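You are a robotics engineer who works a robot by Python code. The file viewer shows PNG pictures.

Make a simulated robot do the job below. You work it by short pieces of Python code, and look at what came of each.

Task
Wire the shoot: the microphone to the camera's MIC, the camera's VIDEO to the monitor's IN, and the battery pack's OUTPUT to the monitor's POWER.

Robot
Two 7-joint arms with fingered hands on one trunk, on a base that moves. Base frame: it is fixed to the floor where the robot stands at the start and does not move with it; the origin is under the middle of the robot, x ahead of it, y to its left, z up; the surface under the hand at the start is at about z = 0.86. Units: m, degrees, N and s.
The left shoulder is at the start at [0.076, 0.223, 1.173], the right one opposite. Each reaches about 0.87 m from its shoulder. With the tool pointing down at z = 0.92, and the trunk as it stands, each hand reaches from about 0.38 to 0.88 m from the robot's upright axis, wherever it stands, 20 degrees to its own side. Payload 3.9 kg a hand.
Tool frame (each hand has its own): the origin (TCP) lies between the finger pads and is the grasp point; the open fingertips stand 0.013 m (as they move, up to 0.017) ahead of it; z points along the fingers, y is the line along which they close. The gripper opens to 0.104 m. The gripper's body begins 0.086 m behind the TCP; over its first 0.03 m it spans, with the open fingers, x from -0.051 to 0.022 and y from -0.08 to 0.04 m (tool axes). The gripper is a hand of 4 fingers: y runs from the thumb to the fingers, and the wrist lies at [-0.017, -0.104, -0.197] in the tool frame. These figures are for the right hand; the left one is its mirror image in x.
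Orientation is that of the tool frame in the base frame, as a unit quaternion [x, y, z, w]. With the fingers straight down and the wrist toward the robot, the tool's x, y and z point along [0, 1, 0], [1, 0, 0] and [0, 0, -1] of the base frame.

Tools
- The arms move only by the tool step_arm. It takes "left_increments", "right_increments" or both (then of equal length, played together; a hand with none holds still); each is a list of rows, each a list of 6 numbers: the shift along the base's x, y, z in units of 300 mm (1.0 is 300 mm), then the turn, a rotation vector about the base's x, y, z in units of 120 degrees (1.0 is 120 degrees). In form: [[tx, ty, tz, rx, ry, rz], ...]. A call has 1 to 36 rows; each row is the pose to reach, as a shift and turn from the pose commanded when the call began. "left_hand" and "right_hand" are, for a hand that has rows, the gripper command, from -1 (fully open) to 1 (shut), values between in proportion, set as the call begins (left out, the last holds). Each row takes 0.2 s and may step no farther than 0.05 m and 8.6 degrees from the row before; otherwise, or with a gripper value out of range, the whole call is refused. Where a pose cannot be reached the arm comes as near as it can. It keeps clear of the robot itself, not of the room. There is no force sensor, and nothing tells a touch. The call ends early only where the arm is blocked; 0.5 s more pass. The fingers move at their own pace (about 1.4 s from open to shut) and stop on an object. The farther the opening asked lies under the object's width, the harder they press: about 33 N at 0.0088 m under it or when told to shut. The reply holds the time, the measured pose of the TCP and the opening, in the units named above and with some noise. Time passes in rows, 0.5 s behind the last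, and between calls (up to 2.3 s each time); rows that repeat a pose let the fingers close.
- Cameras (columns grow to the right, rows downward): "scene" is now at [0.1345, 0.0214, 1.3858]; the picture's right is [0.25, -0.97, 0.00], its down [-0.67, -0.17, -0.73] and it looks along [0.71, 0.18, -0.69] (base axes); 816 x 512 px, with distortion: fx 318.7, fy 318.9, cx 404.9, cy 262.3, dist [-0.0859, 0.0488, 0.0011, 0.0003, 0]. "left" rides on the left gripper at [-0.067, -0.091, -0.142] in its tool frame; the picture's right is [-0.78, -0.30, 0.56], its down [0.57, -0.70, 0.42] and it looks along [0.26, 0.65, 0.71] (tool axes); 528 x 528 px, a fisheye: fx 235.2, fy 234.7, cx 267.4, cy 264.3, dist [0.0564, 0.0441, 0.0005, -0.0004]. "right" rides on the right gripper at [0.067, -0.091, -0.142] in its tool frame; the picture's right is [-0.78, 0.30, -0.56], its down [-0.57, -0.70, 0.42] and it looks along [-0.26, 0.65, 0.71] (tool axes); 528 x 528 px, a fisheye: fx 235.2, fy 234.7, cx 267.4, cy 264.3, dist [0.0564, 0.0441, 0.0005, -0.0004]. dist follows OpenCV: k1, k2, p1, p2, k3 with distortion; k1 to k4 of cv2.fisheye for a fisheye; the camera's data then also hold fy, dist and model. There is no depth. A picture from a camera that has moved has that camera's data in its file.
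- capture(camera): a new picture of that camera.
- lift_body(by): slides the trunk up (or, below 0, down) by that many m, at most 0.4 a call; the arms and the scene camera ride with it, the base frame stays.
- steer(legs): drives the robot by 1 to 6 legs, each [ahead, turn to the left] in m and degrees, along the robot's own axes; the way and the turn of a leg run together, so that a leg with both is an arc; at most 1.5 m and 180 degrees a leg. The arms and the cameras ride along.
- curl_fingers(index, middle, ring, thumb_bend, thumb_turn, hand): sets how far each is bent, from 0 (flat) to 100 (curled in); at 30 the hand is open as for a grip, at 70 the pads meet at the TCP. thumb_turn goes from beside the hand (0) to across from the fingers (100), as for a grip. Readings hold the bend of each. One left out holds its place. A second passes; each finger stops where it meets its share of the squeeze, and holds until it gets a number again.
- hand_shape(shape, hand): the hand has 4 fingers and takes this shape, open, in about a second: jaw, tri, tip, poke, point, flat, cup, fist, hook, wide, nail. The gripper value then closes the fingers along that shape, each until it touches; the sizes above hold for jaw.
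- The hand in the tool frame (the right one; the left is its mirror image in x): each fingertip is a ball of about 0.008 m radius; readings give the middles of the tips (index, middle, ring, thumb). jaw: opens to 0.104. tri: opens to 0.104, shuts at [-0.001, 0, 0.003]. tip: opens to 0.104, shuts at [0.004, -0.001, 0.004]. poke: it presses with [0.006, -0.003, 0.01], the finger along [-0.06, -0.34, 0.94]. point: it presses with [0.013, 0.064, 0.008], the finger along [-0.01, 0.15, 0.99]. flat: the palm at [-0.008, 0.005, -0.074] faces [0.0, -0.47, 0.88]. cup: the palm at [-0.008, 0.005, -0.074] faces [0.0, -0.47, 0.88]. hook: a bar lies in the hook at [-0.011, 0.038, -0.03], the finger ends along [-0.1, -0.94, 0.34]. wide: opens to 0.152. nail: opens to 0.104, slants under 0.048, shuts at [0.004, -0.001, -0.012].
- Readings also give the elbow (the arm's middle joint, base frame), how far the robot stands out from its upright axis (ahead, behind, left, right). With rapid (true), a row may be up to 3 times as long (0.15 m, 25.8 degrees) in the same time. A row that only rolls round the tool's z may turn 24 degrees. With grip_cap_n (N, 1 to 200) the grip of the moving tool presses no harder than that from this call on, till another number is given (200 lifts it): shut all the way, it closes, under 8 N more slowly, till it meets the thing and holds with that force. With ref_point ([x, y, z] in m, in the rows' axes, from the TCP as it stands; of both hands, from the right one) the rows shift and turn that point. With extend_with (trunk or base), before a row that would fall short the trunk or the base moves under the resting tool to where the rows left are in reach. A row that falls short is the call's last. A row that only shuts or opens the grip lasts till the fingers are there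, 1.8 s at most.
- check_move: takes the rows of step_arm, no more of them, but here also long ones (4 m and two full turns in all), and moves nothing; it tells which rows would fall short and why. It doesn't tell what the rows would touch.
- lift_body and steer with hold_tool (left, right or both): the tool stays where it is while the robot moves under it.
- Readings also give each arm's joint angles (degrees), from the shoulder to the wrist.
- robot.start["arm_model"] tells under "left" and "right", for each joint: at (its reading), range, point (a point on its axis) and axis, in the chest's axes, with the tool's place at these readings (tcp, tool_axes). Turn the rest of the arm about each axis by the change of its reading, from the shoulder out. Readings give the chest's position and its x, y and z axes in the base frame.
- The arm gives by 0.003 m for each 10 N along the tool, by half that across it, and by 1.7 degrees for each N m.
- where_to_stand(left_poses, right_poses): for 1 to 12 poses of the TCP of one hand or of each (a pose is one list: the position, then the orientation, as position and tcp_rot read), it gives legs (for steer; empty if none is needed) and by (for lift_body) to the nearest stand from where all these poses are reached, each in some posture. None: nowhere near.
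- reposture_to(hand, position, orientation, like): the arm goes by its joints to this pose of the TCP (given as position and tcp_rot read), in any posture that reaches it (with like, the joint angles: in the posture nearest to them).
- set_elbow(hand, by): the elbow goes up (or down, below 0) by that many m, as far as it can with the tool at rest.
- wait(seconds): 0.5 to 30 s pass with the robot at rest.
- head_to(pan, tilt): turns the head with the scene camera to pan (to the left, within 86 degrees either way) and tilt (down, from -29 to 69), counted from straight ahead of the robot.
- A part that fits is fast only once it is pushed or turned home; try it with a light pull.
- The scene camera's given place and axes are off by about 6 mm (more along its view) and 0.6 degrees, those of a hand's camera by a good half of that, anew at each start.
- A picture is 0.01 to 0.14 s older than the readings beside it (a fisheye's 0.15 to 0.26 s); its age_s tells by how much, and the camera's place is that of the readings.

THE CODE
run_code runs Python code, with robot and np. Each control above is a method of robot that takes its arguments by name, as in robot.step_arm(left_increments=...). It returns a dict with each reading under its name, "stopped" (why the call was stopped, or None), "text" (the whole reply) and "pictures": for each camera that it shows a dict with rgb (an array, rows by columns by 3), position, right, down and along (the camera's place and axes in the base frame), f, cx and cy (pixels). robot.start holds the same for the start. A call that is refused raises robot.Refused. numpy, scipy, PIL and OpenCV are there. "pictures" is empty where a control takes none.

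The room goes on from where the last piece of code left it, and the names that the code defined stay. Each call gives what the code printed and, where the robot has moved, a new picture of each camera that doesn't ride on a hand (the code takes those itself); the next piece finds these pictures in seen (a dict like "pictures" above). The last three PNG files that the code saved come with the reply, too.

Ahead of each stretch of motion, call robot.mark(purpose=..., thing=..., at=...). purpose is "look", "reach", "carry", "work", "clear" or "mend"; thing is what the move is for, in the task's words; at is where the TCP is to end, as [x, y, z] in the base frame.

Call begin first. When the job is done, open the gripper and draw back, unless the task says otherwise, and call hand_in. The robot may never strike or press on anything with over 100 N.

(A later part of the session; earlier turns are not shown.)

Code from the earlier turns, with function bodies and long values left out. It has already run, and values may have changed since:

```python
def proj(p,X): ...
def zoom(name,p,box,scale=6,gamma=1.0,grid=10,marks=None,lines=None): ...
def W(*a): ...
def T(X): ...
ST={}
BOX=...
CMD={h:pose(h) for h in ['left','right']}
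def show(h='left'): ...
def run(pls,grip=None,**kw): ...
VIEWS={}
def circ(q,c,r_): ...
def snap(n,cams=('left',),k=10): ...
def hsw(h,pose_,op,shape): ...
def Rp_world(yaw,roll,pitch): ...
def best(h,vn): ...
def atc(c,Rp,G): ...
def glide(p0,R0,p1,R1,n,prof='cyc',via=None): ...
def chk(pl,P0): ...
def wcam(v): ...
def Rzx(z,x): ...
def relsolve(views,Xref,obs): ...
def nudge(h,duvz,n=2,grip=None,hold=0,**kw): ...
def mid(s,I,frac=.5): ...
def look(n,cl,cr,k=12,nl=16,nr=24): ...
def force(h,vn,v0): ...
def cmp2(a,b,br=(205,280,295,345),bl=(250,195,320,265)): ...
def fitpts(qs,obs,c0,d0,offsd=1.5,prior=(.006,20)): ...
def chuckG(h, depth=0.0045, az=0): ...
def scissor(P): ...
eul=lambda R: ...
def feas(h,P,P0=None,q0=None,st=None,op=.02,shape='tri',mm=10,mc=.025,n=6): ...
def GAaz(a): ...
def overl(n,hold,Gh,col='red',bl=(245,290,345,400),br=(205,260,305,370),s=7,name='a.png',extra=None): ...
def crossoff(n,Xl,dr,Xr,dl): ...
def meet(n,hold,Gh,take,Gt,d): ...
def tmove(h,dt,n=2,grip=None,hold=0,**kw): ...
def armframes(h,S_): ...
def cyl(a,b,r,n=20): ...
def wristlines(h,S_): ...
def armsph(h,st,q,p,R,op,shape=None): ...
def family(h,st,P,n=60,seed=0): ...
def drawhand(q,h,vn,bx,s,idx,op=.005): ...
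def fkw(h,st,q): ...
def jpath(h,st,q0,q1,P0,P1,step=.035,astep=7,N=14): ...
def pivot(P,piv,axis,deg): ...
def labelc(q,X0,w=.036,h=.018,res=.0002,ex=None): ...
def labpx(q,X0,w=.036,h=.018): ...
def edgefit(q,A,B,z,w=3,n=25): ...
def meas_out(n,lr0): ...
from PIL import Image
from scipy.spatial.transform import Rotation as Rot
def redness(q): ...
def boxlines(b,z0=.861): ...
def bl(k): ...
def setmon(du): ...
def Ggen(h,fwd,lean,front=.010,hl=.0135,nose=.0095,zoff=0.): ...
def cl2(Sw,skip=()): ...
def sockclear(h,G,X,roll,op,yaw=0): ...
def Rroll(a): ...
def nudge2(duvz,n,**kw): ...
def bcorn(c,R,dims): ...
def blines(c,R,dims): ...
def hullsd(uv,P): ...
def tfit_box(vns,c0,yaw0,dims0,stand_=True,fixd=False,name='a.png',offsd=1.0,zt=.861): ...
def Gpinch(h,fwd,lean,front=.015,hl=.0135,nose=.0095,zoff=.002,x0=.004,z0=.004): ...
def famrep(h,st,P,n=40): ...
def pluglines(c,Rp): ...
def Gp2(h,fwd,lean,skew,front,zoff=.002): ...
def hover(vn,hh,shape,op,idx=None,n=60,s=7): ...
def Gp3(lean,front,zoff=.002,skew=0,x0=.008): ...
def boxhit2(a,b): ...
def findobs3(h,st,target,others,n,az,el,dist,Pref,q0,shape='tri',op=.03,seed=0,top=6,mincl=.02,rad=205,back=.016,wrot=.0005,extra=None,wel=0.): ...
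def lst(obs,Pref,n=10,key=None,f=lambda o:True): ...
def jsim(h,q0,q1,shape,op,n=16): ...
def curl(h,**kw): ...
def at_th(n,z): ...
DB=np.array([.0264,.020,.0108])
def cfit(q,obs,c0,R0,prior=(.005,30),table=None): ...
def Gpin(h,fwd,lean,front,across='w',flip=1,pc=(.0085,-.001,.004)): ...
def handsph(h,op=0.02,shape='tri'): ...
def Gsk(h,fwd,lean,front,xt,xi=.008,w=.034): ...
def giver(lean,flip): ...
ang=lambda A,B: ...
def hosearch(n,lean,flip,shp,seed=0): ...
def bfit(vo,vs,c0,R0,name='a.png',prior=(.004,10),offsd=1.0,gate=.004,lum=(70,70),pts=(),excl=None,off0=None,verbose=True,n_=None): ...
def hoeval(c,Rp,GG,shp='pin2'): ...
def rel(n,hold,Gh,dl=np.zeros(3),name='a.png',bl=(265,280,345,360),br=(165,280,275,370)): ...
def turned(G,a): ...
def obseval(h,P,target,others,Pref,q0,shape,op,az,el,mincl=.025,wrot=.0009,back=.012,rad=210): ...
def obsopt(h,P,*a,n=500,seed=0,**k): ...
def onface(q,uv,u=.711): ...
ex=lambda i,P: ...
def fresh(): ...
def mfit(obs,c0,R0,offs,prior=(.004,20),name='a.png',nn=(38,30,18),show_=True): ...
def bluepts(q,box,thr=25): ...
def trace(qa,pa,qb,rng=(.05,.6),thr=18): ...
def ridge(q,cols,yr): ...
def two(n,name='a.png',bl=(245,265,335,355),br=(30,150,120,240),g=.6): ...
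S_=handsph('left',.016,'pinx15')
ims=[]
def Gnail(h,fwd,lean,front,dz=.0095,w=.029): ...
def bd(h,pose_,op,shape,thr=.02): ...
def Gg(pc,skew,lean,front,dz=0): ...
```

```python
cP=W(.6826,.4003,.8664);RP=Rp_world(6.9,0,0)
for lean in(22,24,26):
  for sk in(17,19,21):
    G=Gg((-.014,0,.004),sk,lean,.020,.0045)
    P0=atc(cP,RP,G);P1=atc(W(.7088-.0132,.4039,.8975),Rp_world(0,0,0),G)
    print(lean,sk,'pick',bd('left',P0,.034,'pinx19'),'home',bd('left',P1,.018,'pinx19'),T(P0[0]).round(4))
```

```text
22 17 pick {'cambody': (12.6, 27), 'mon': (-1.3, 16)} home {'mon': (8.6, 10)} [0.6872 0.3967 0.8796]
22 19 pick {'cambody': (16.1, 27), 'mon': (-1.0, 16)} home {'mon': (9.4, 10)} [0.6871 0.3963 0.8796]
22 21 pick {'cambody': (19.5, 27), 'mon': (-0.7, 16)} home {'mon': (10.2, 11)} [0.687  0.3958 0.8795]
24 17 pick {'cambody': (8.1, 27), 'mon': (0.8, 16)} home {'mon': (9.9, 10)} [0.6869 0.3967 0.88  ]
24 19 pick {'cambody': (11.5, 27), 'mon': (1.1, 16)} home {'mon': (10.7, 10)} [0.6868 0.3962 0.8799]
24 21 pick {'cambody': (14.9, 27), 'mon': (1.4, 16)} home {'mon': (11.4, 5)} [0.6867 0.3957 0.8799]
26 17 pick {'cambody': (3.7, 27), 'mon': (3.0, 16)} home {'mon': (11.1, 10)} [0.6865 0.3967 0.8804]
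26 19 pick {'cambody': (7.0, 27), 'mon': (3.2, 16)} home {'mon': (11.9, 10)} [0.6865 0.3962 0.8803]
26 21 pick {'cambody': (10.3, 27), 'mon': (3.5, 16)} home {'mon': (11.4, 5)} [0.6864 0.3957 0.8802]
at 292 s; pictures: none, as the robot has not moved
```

```python
GP=Gg((-.014,0,.004),19,25,.0205,.0045);P0=atc(cP,RP,GP)
robot.mark(purpose='mend',thing='video plug that fell on the table',at=list(P0[0]))
curl('left',index=58,thumb_bend=61,thumb_turn=86)
pL,RL=CMD['left'];hov=(P0[0]+W(-.001,0,.010),P0[1])
pl=glide(pL,RL,*hov,5,'trap',via=W(-.002,0,.002));print(chk(pl,CMD['left']),[bd('left',p,.034,'pinx19') for p in pl])
run({'left':pl})
print(ST['left_bend'],ST['left_fingertips'])
snap('109',('left','right'),6)
def ov(n,c,Rp,name='a.png',bl=(250,265,340,355),br=(25,165,115,255),g=.6,offr=(0,0),offl=(0,0),tips=True,slot=None):
    ims=[];t,R=best('left',n+'l')
    for h,bx,off in(('l',bl,offl),('r',br,offr)):
        q=wcam(n+h);Ls=[proj(q,l)+off for l in pluglines(c,Rp)] if c is not None else []
        if tips: Ls+=[circ(q,t+R@np.array(x),.008)+off for x in np.array(VIEWS[n+'l']['ST']['left_fingertips'])[[0,3]]]
        if slot is not None: Ls.append(proj(q,np.array([slot+W(0,a*.00825,b*.0033) for a,b in((1,1),(1,-1),(-1,-1),(-1,1),(1,1))]))+off)
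        ims.append(zoom(None,q,bx,810//(bx[3]-bx[1]),g,grid=5,lines=Ls))
    hh=min(len(i) for i in ims);Image.fromarray(np.hstack([i[:hh] for i in ims])).save(name)
ov('109',cP,RP,offr=(-1.2,.3))
t,R=best('left','109l');print('tips in plug axes',((np.array(ST['left_fingertips'])[[0,3]]@R.T+t-cP)@RP*1e3).round(1))
```

```text
t 293.1 fingers [57.0, 100.0, 100.0, 60.0, 88.0] [[-0.009, 0.0228, 0.005], [0.0123, -0.0068, -0.0566], [0.0303, -0.0094, -0.0606], [-0.0176, -0.0218, 0.0033]] 0.0319 []
(np.float64(0.009), np.float64(3.5)) [{'mon': (17.5, 15)}, {'cambody': (15.7, 27), 'mon': (15.6, 15)}, {'cambody': (10.2, 27), 'mon': (10.6, 15)}, {'cambody': (8.2, 27), 'mon': (7.0, 15)}, {'cambody': (7.7, 27), 'mon': (5.9, 15)}]
left t 294.6 uvz [0.6885 0.397  0.8885] err mm [ 3.4  0.8 -1.6] rot err [0.01 0.05 0.01] open 0.0333 q [59.8, 48.6, -79.9, 90.3, 85.8, -34.4, -61.4] elbow [0.39 0.7  1.23] chest z 1.3007
["left joints allow a turn about the tool's z of: [190.0, -120.0]"]
[57.0, 100.0, 100.0, 60.0, 88.0] [[-0.0091, 0.0241, 0.0044], [0.0123, -0.0068, -0.0566], [0.0303, -0.0094, -0.0606], [-0.0175, -0.0231, 0.0025]]
tips in plug axes [[ -9.6 -24.3  11.8]
 [ -3.6  23.1  16.7]]
at 295 s; pictures: scene, a.png
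```

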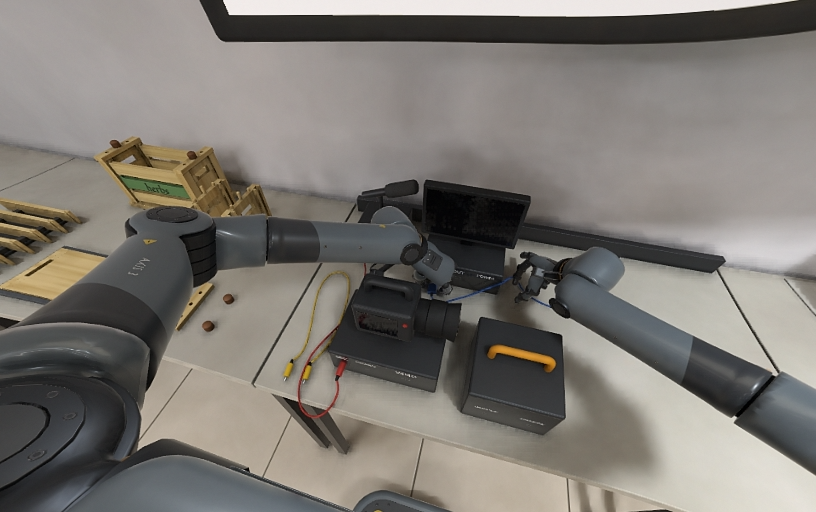

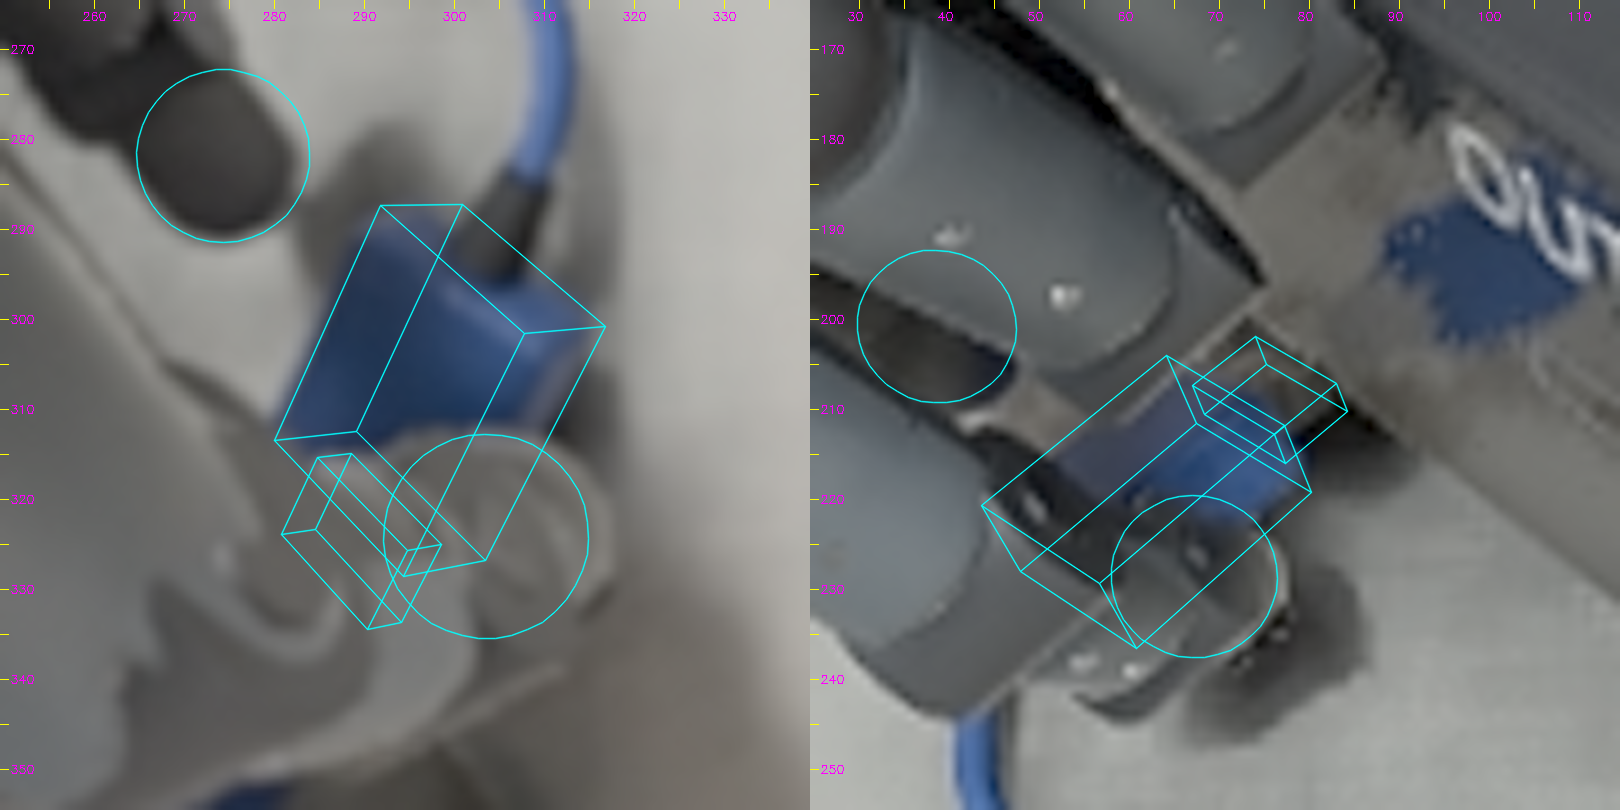

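```python
def Gtips(h,a,b,lean,front,dz=0,fwd='r'):
    """a index, b thumb centres (tool). plug width along the line; dz plug axis below the line"""
    a=np.array(a);b=np.array(b);sg=1 if h=='right' else -1;s=sg*(1 if fwd=='i' else -1);L_=np.radians(lean)
    y=(a-b)/np.linalg.norm(a-b);x=np.cross(y,[0,0,1.]);x/=np.linalg.norm(x);z=np.cross(x,y)
    d=s*x*np.cos(L_)+z*np.sin(L_);up=s*x*np.sin(L_)-z*np.cos(L_)
    return dict(c=(a+b)/2+(front-DB[0]/2)*d-dz*up,Rp=np.stack([d,np.cross(up,d),up],1),tip=DB[0]/2+.0095,hl=DB[0]/2,nose=.0095)
GP=Gtips('left',(-.0087,.017,.0052),(-.0198,-.0165,.0026),24.5,.0208,.0038);P0=atc(cP,RP,GP)
print(T(P0[0]),np.degrees(Rot.from_matrix(P0[1]@CMD['left'][1].T).magnitude()),bd('left',P0,.034,'pinx19'))
print('tips now at target',((np.array(ST['left_fingertips'])[[0,3]]@P0[1].T+P0[0]-cP)@RP*1e3).round(1))
run({'left':glide(*CMD['left'],*P0,3,'trap')})
print(ST['left_bend'],ST['left_fingertips'])
snap('110',('left','right'),6)
ov('110',cP,RP,offr=(-1.2,.3))
t,R=best('left','110l');print('tips in plug axes',((np.array(ST['left_fingertips'])[[0,3]]@R.T+t-cP)@RP*1e3).round(1))
```

```text
[0.68609028 0.3967469  0.87966513] 4.298142214509277 {'cambody': (11.0, 27), 'mon': (2.8, 16)}
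tips now at target [[-10.5 -24.2   3.9]
 [ -3.6  23.2   5.3]]
left t 295.4 uvz [0.6863 0.3968 0.8797] err mm [0.2 0.1 0. ] rot err [ 0.09  0.05 -0.1 ] open 0.0332 q [56.9, 48.1, -76.7, 87.6, 93.1, -33.4, -71.0] elbow [0.38 0.7  1.22] chest z 1.3007
["left joints allow a turn about the tool's z of: [200.0, -100.0]"]
[57.0, 100.0, 100.0, 60.0, 88.0] [[-0.0091, 0.0241, 0.0044], [0.0123, -0.0068, -0.0566], [0.0303, -0.0094, -0.0606], [-0.0175, -0.0231, 0.0025]]
tips in plug axes [[ -9.8 -24.2   3.4]
 [ -2.9  23.3   4.9]]
at 295 s; pictures: scene, a.png
```

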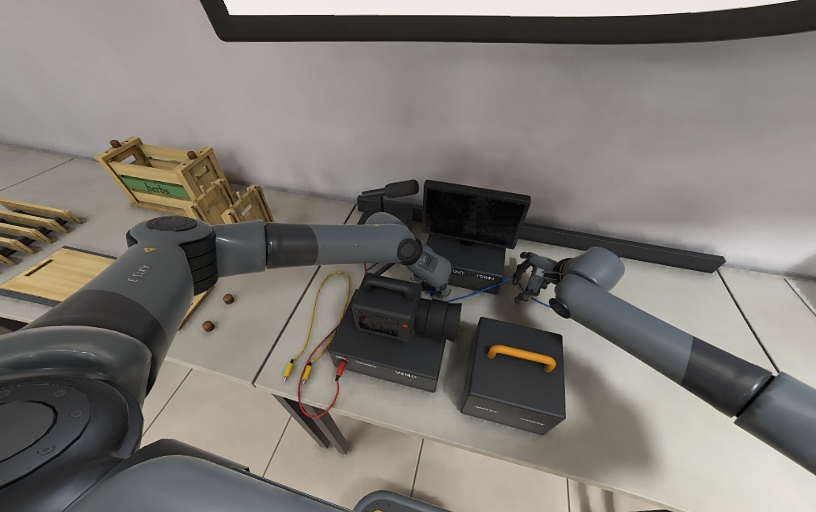

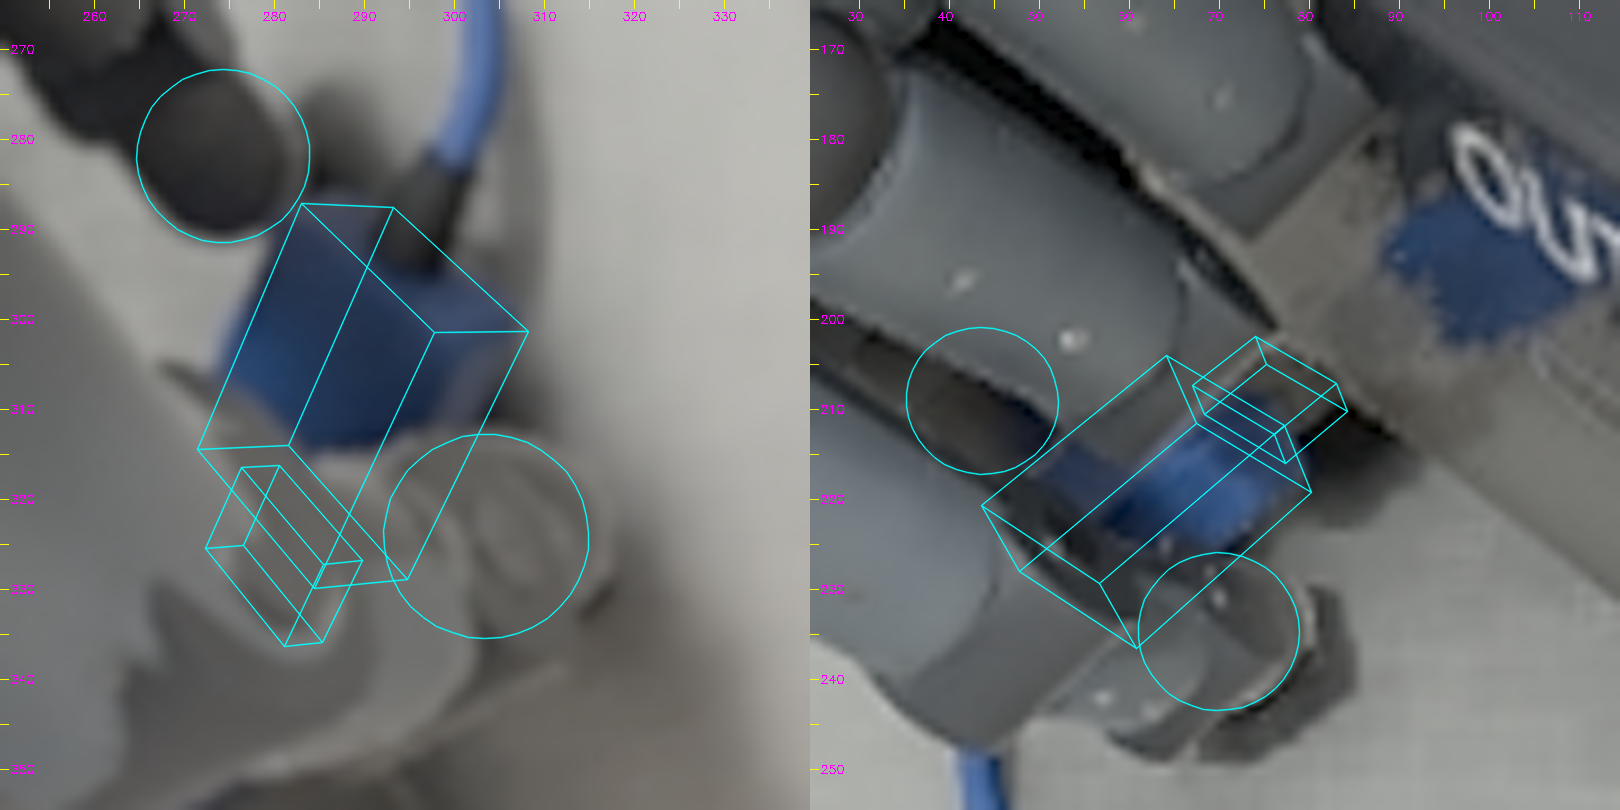

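```python
nudge('left',(0,0,-1.6),1,grip_cap_n=12)
curl('left',index=70,thumb_bend=66,thumb_turn=85)
show('left')
snap('111',('left','right'),4)
ov('111',cP,RP,offr=(-1.2,.3))
t,R=best('left','111l');print('tips in plug axes',((np.array(ST['left_fingertips'])[[0,3]]@R.T+t-cP)@RP*1e3).round(1))
```

```text
left t 296.1 uvz [0.6859 0.3969 0.8797] err mm [-0.2  0.2  1.6] rot err [0.17 0.05 0.04] open 0.0336 q [56.9, 48.0, -76.7, 87.6, 92.9, -33.4, -70.9] elbow [0.38 0.7  1.22] chest z 1.3018
["left joints allow a turn about the tool's z of: [200.0, -100.0]"]
t 297.4 fingers [60.0, 100.0, 100.0, 64.0, 90.0] [[-0.0078, 0.0194, 0.0046], [0.0123, -0.0068, -0.0566], [0.0303, -0.0094, -0.0606], [-0.0148, -0.0168, 0.0034]] 0.0224 []
left t 297.4 uvz [0.6864 0.3963 0.8799] err mm [ 0.3 -0.4  1.8] rot err [-0.27 -0.18 -0.06] open 0.0224 q [56.7, 48.1, -76.5, 87.7, 93.2, -33.2, -71.3] elbow [0.38 0.7  1.21] chest z 1.3017
tips in plug axes [[ -8.2 -21.    3.8]
 [ -3.2  15.6   4.4]]
at 298 s; pictures: scene, a.png
```

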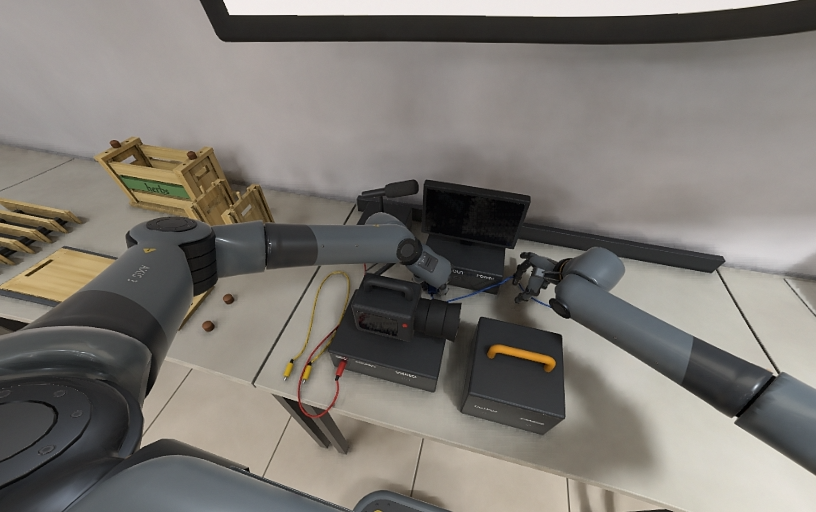

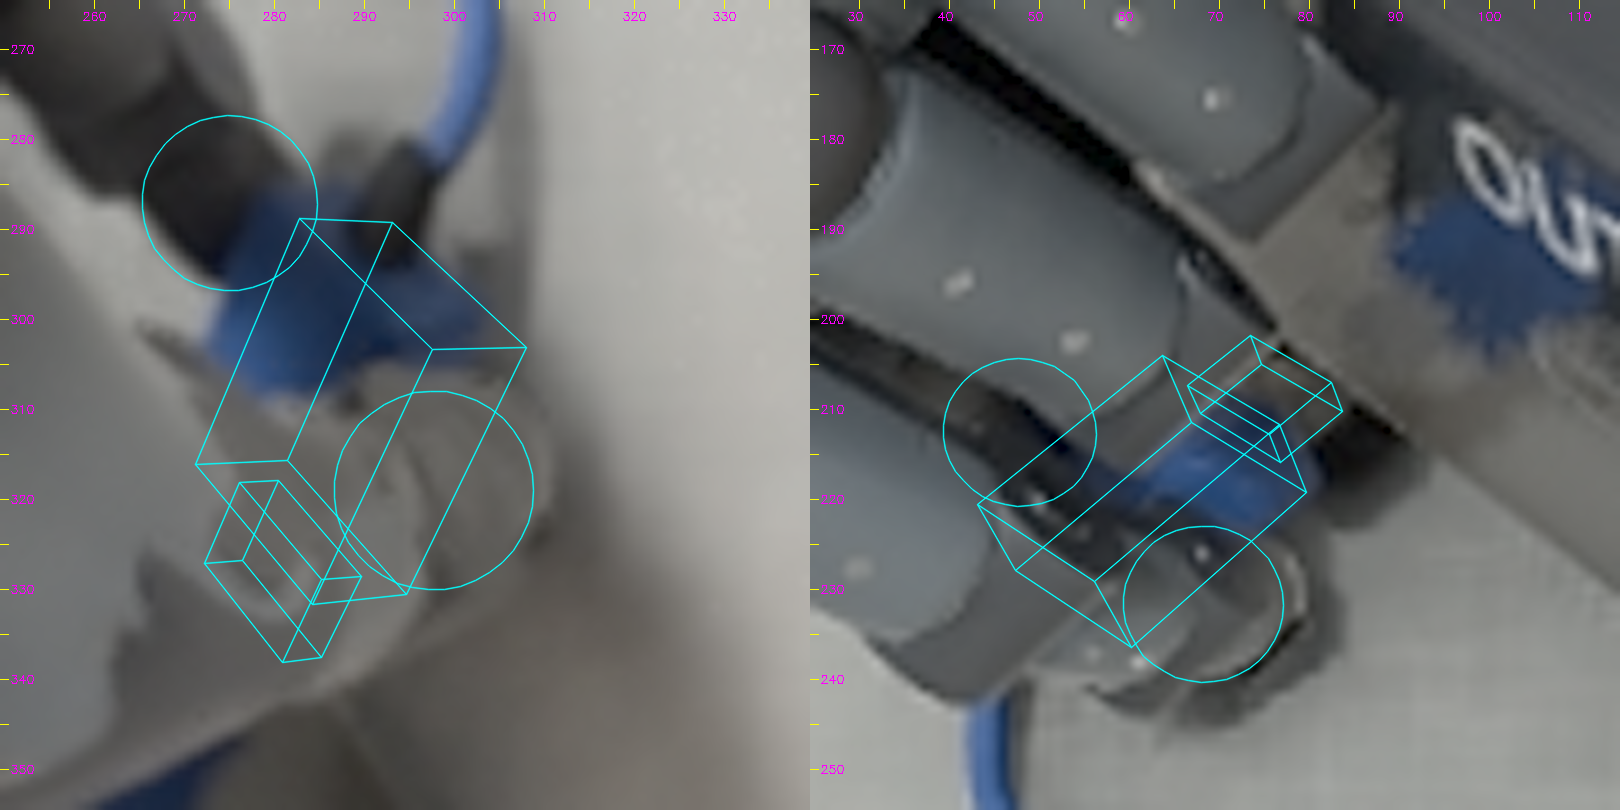

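```python
robot.mark(purpose='carry',thing="video plug to the monitor's IN",at=list(CMD['left'][0]+W(-.004,0,.033)))
p,R=CMD['left']
run({'left':[(p+W(-.004*z/.033,0,z),R) for z in(.003,.008,.015,.023,.030,.033)]})
print(ST['left_bend'],ST['left_fingertips'])
snap('112',('left','right'),6)
ov('112',None,None,br=(20,145,110,235))
```

```text
left t 299.3 uvz [0.6838 0.3974 0.9108] err mm [ 1.7  0.7 -0.3] rot err [-0.05 -0.18 -0.01] open 0.0189 q [58.2, 51.7, -75.7, 93.2, 91.7, -34.7, -67.0] elbow [0.38 0.71 1.23] chest z 1.3006
["left joints allow a turn about the tool's z of: [210.0, -120.0]"]
[62.0, 100.0, 100.0, 66.0, 87.0] [[-0.0083, 0.0162, 0.0062], [0.0123, -0.0068, -0.0566], [0.0303, -0.0094, -0.0606], [-0.019, -0.0162, 0.0034]]
at 299 s; pictures: scene, a.png
```

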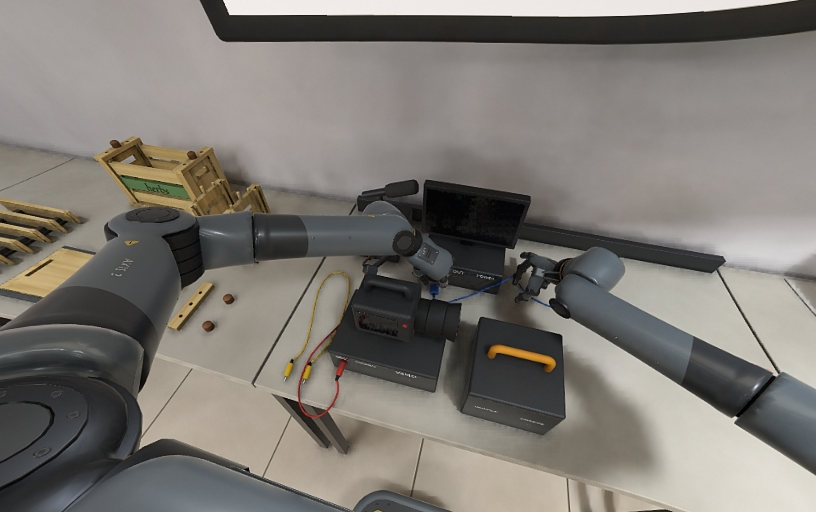

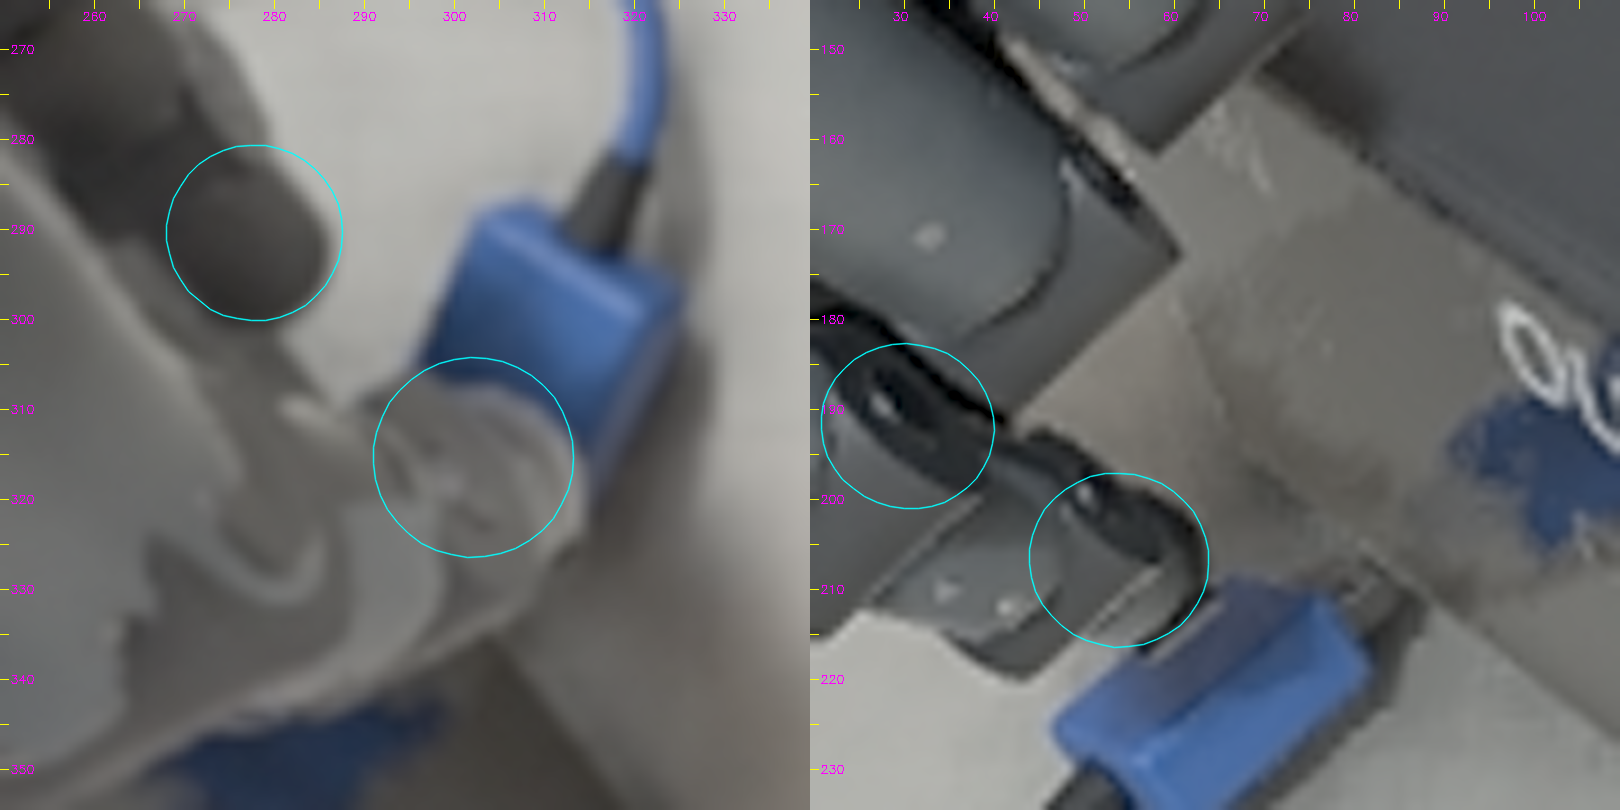

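```python
two('112','b.png',bl=(265,255,355,345),br=(20,175,110,265))
a,b,h_=13.2,10,5.4
obs={'112l':[('p',(-23.2,0,0),(319.3,282.3)),('l',((-a,-b,h_),(a,-b,h_)),(301,291)),('l',((-a,-b,h_),(a,-b,h_)),(295.8,303.5)),('l',((-a,b,-h_),(a,b,-h_)),(324.3,301)),('l',((-a,b,-h_),(a,b,-h_)),(317,316.5)),('l',((-a,-b,-h_),(-a,b,-h_)),(321.5,294.2))],
'112r':[('l',((a,-b,-h_),(-a,-b,-h_)),(66,234.2)),('l',((a,-b,-h_),(-a,-b,-h_)),(79,223)),('l',((a,b,h_),(-a,b,h_)),(50,222)),('l',((a,b,h_),(-a,b,h_)),(65,209.5)),('l',((a,-b,h_),(-a,-b,h_)),(58,227.7)),('l',((a,-b,h_),(-a,-b,h_)),(75,213.2)),('l',((a,-b,h_),(a,-b,-h_)),(79.7,214.3)),('l',((-a,b,h_),(-a,b,-h_)),(47.8,227.6))]}
c,Rb=mfit(obs,W(.6826,.398,.868),Rp_world(7,15,0),{'112l':((0,0),.5),'112r':((-1,.3),1.)})
```

```text
c [0.682  0.3936 0.8681] yaw,roll,pitch [ 7.6 18.5 -0.6] off [-0.1  0.  -1.3  0.6] res [-0.3  0.1 -0.  -0.3  0.4  0.1  0.2  0.4 -0.  -0.1  0.  -0.2 -0.2 -0.2
  0.3]
at 299 s; pictures: b.png, a.png
```

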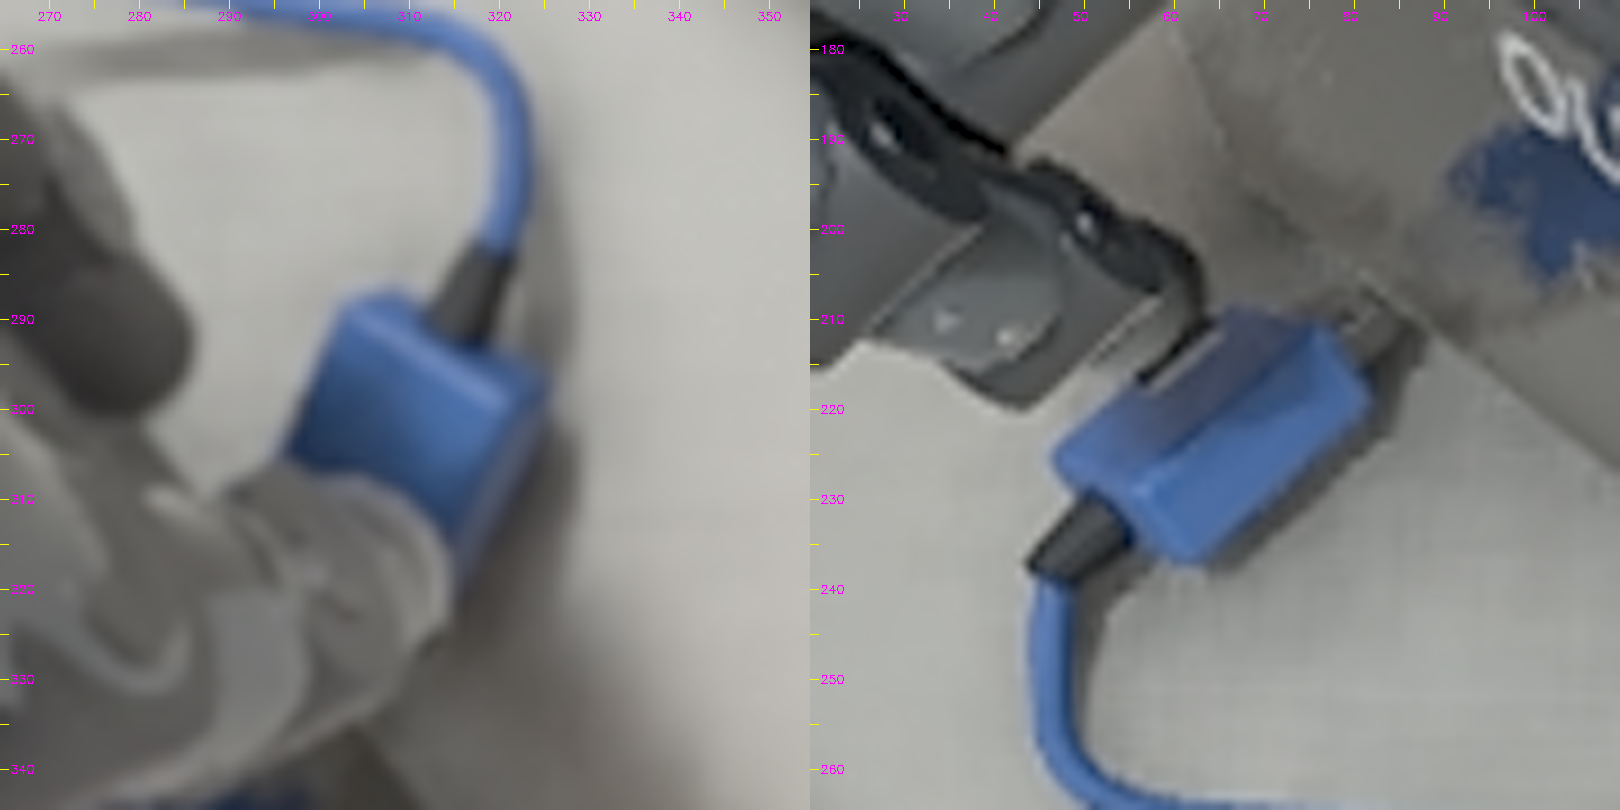

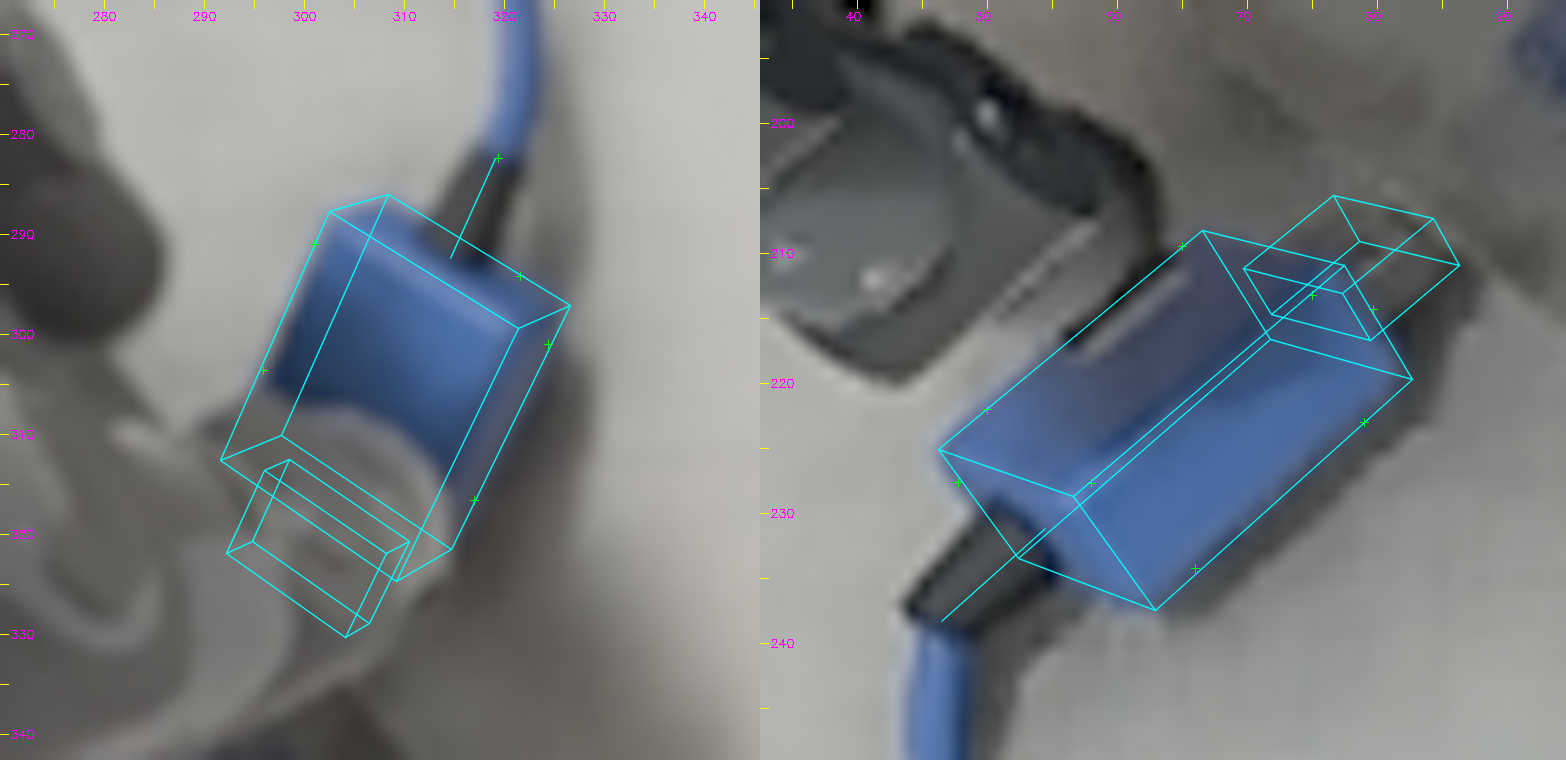

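```python
cP=W(.682,.3936,.8664);RP=Rp_world(7.6,0,0)
ti,tt=np.array((-.0083,.0175,.006)),np.array((-.0185,-.017,.0034))
GP=Gtips('left',ti,tt,24.5,.0203,.0049);P0=atc(cP,Rp_world(7.6,1.7,0),GP)
print(T(P0[0]),bd('left',P0,.034,'pinx19'),((np.array([ti,tt])@P0[1].T+P0[0]-cP)@RP*1e3).round(1))
robot.mark(purpose='mend',thing='video plug that fell on the table',at=list(P0[0]))
curl('left',index=58,thumb_bend=61,thumb_turn=85)
p,R=CMD['left'];pl=glide(p,R,*P0,5,'trap',via=W(-.002,0,0))
run({'left':pl},grip_cap_n=14)
print(ST['left_bend'],ST['left_fingertips'])
snap('113',('left','right'),4)
ov('113',c,Rb,offr=(-1.3,.6))
t,R=best('left','113l');print('tips in plug axes',((np.array(ST['left_fingertips'])[[0,3]]@R.T+t-cP)@RP*1e3).round(1))
```

```text
[0.68495098 0.391197   0.8812462 ] {'cambody': (4.7, 27), 'mon': (4.0, 16)} [[ -7.1 -17.9   5.4]
 [ -7.1  18.2   4.4]]
t 300.6 fingers [55.0, 100.0, 100.0, 60.0, 86.0] [[-0.009, 0.0243, 0.0057], [0.0123, -0.0068, -0.0566], [0.0303, -0.0094, -0.0606], [-0.02, -0.0229, 0.0017]] 0.0338 []
left t 302.1 uvz [0.6864 0.3921 0.8802] err mm [ 1.5  0.9 -1. ] rot err [-0.06 -0.17  0.03] open 0.033 q [55.7, 48.6, -76.5, 89.0, 91.8, -30.3, -68.1] elbow [0.38 0.7  1.21] chest z 1.3029
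["left joints allow a turn about the tool's z of: [210.0, -10.0]"]
[57.0, 100.0, 100.0, 60.0, 86.0] [[-0.0092, 0.0239, 0.0041], [0.0123, -0.0068, -0.0566], [0.0303, -0.0094, -0.0606], [-0.02, -0.0229, 0.0017]]
tips in plug axes [[ -9.6 -23.2   5.9]
 [ -6.6  24.8   4.7]]
at 302 s; pictures: scene, a.png
```

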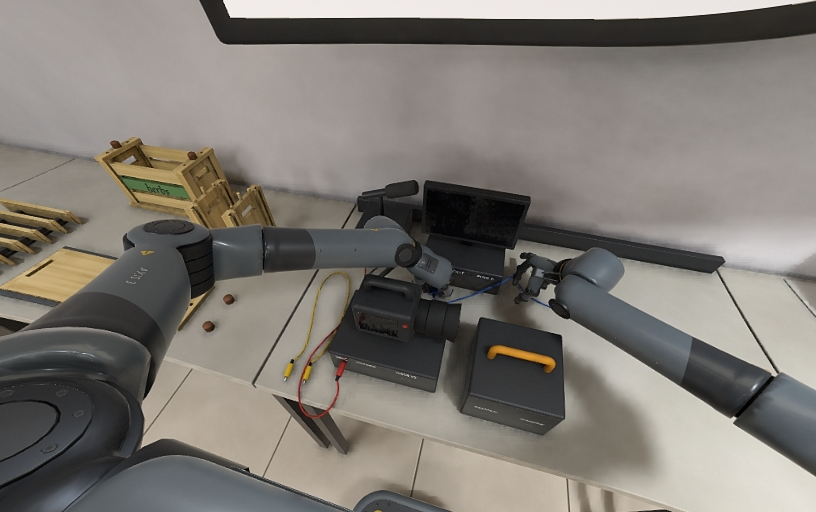

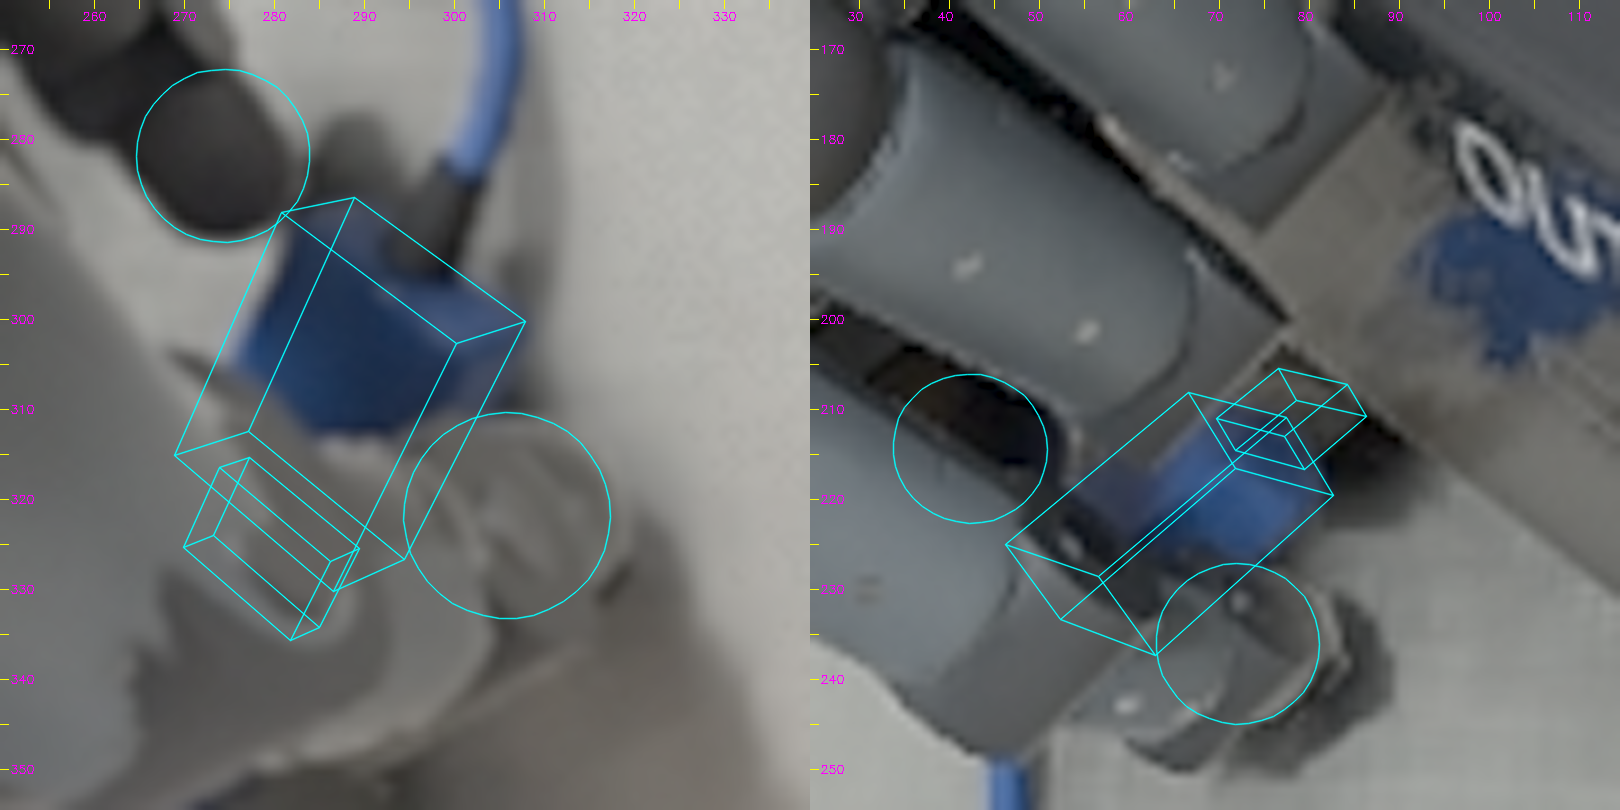

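```python
curl('left',index=70,thumb_bend=66,thumb_turn=86)
show('left')
snap('114',('left','right'),3)
ov('114',c,Rb,offr=(-1.3,.6))
t,R=best('left','114l');print('tips in plug axes',((np.array(ST['left_fingertips'])[[0,3]]@R.T+t-cP)@RP*1e3).round(1))
```

```text
t 303.4 fingers [62.0, 100.0, 100.0, 63.0, 87.0] [[-0.008, 0.0159, 0.0059], [0.0123, -0.0068, -0.0566], [0.0303, -0.0094, -0.0606], [-0.0206, -0.0184, 0.001]] 0.0204 []
left t 303.4 uvz [0.6862 0.3922 0.8803] err mm [ 1.2  1.  -0.9] rot err [-0.09 -0.06  0.14] open 0.0204 q [55.8, 48.7, -76.5, 89.0, 91.9, -30.3, -68.2] elbow [0.38 0.7  1.21] chest z 1.3029
tips in plug axes [[ -5.7 -15.9   5. ]
 [ -8.8  20.9   5. ]]
at 304 s; pictures: scene, a.png
```

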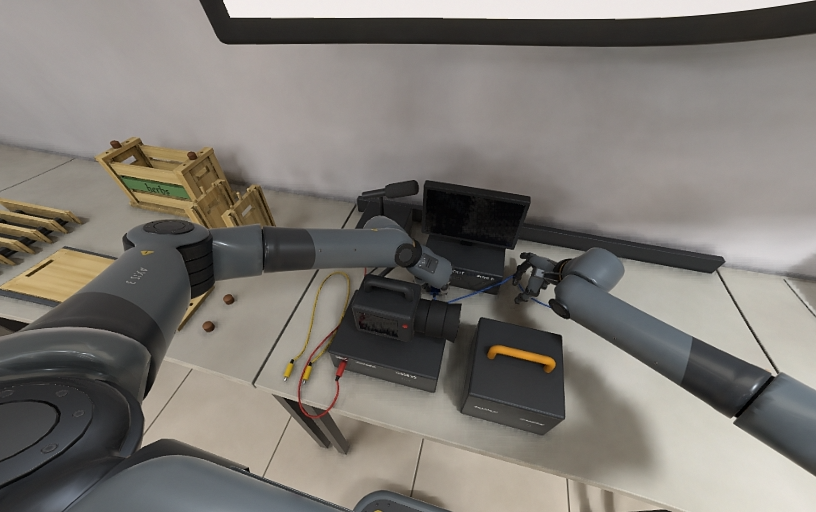

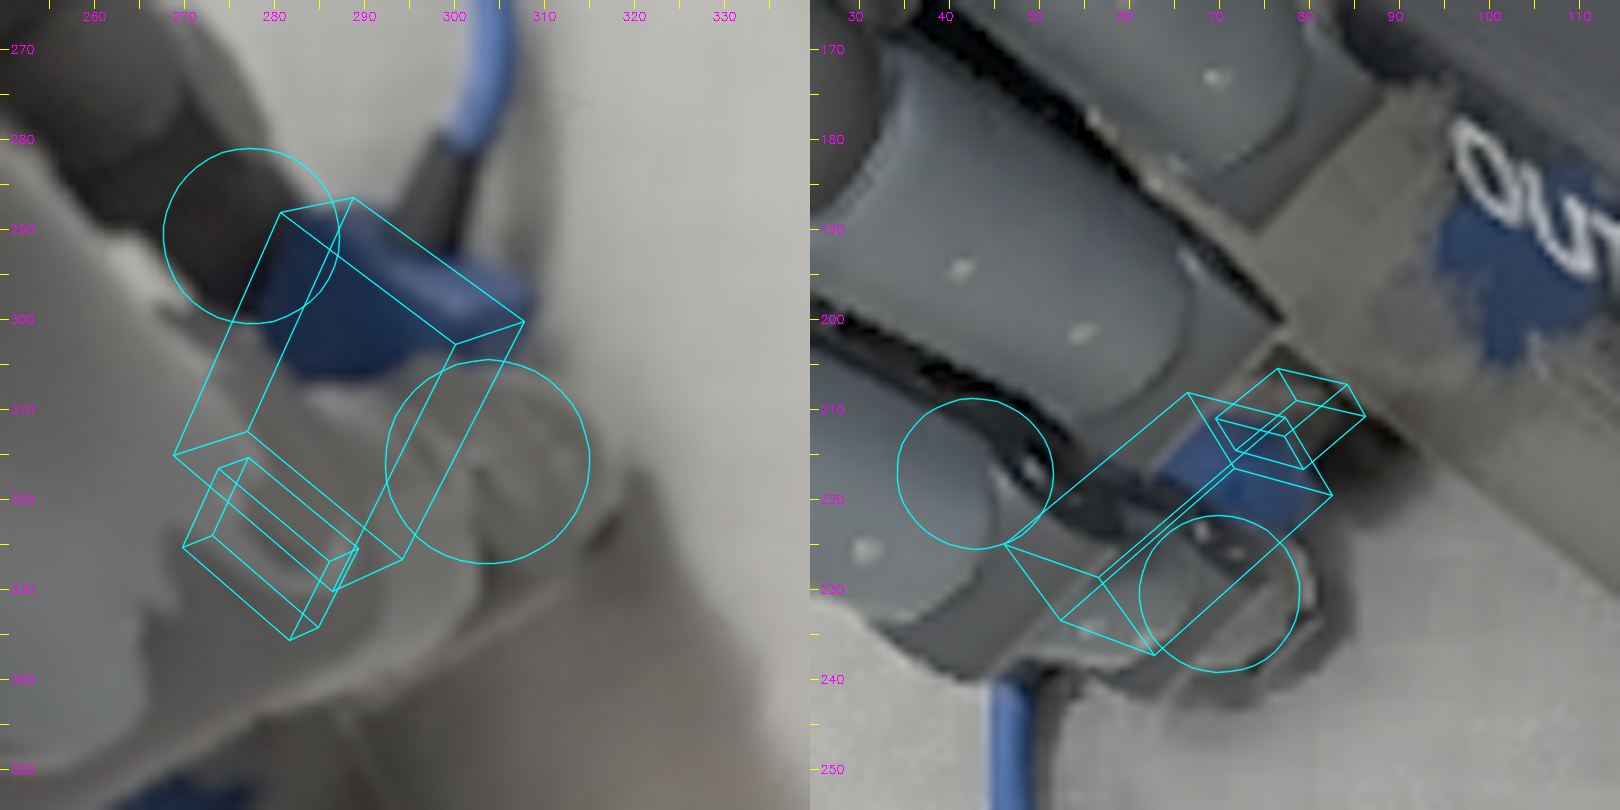

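```python
robot.mark(purpose='carry',thing="video plug to the monitor's IN",at=list(CMD['left'][0]+W(-.004,0,.030)))
p,R=CMD['left']
run({'left':[(p+W(-.004*z/.030,0,z),R) for z in(.002,.006,.012,.019,.026,.030)]})
print(ST['left_bend'],ST['left_fingertips'])
snap('115',('left','right'),5)
ov('115',None,None,br=(20,150,110,240))
```

```text
left t 305.1 uvz [0.6816 0.3919 0.9096] err mm [ 0.7  0.7 -1.6] rot err [ 0.05 -0.16  0.06] open 0.0191 q [57.2, 52.0, -75.8, 94.0, 90.1, -31.6, -63.9] elbow [0.38 0.71 1.23] chest z 1.3029
["left joints allow a turn about the tool's z of: [210.0, -110.0]"]
[60.0, 100.0, 100.0, 70.0, 85.0] [[-0.0078, 0.0169, 0.0063], [0.0123, -0.0068, -0.0566], [0.0303, -0.0094, -0.0606], [-0.0223, -0.0135, 0.0049]]
at 305 s; pictures: scene, a.png
```

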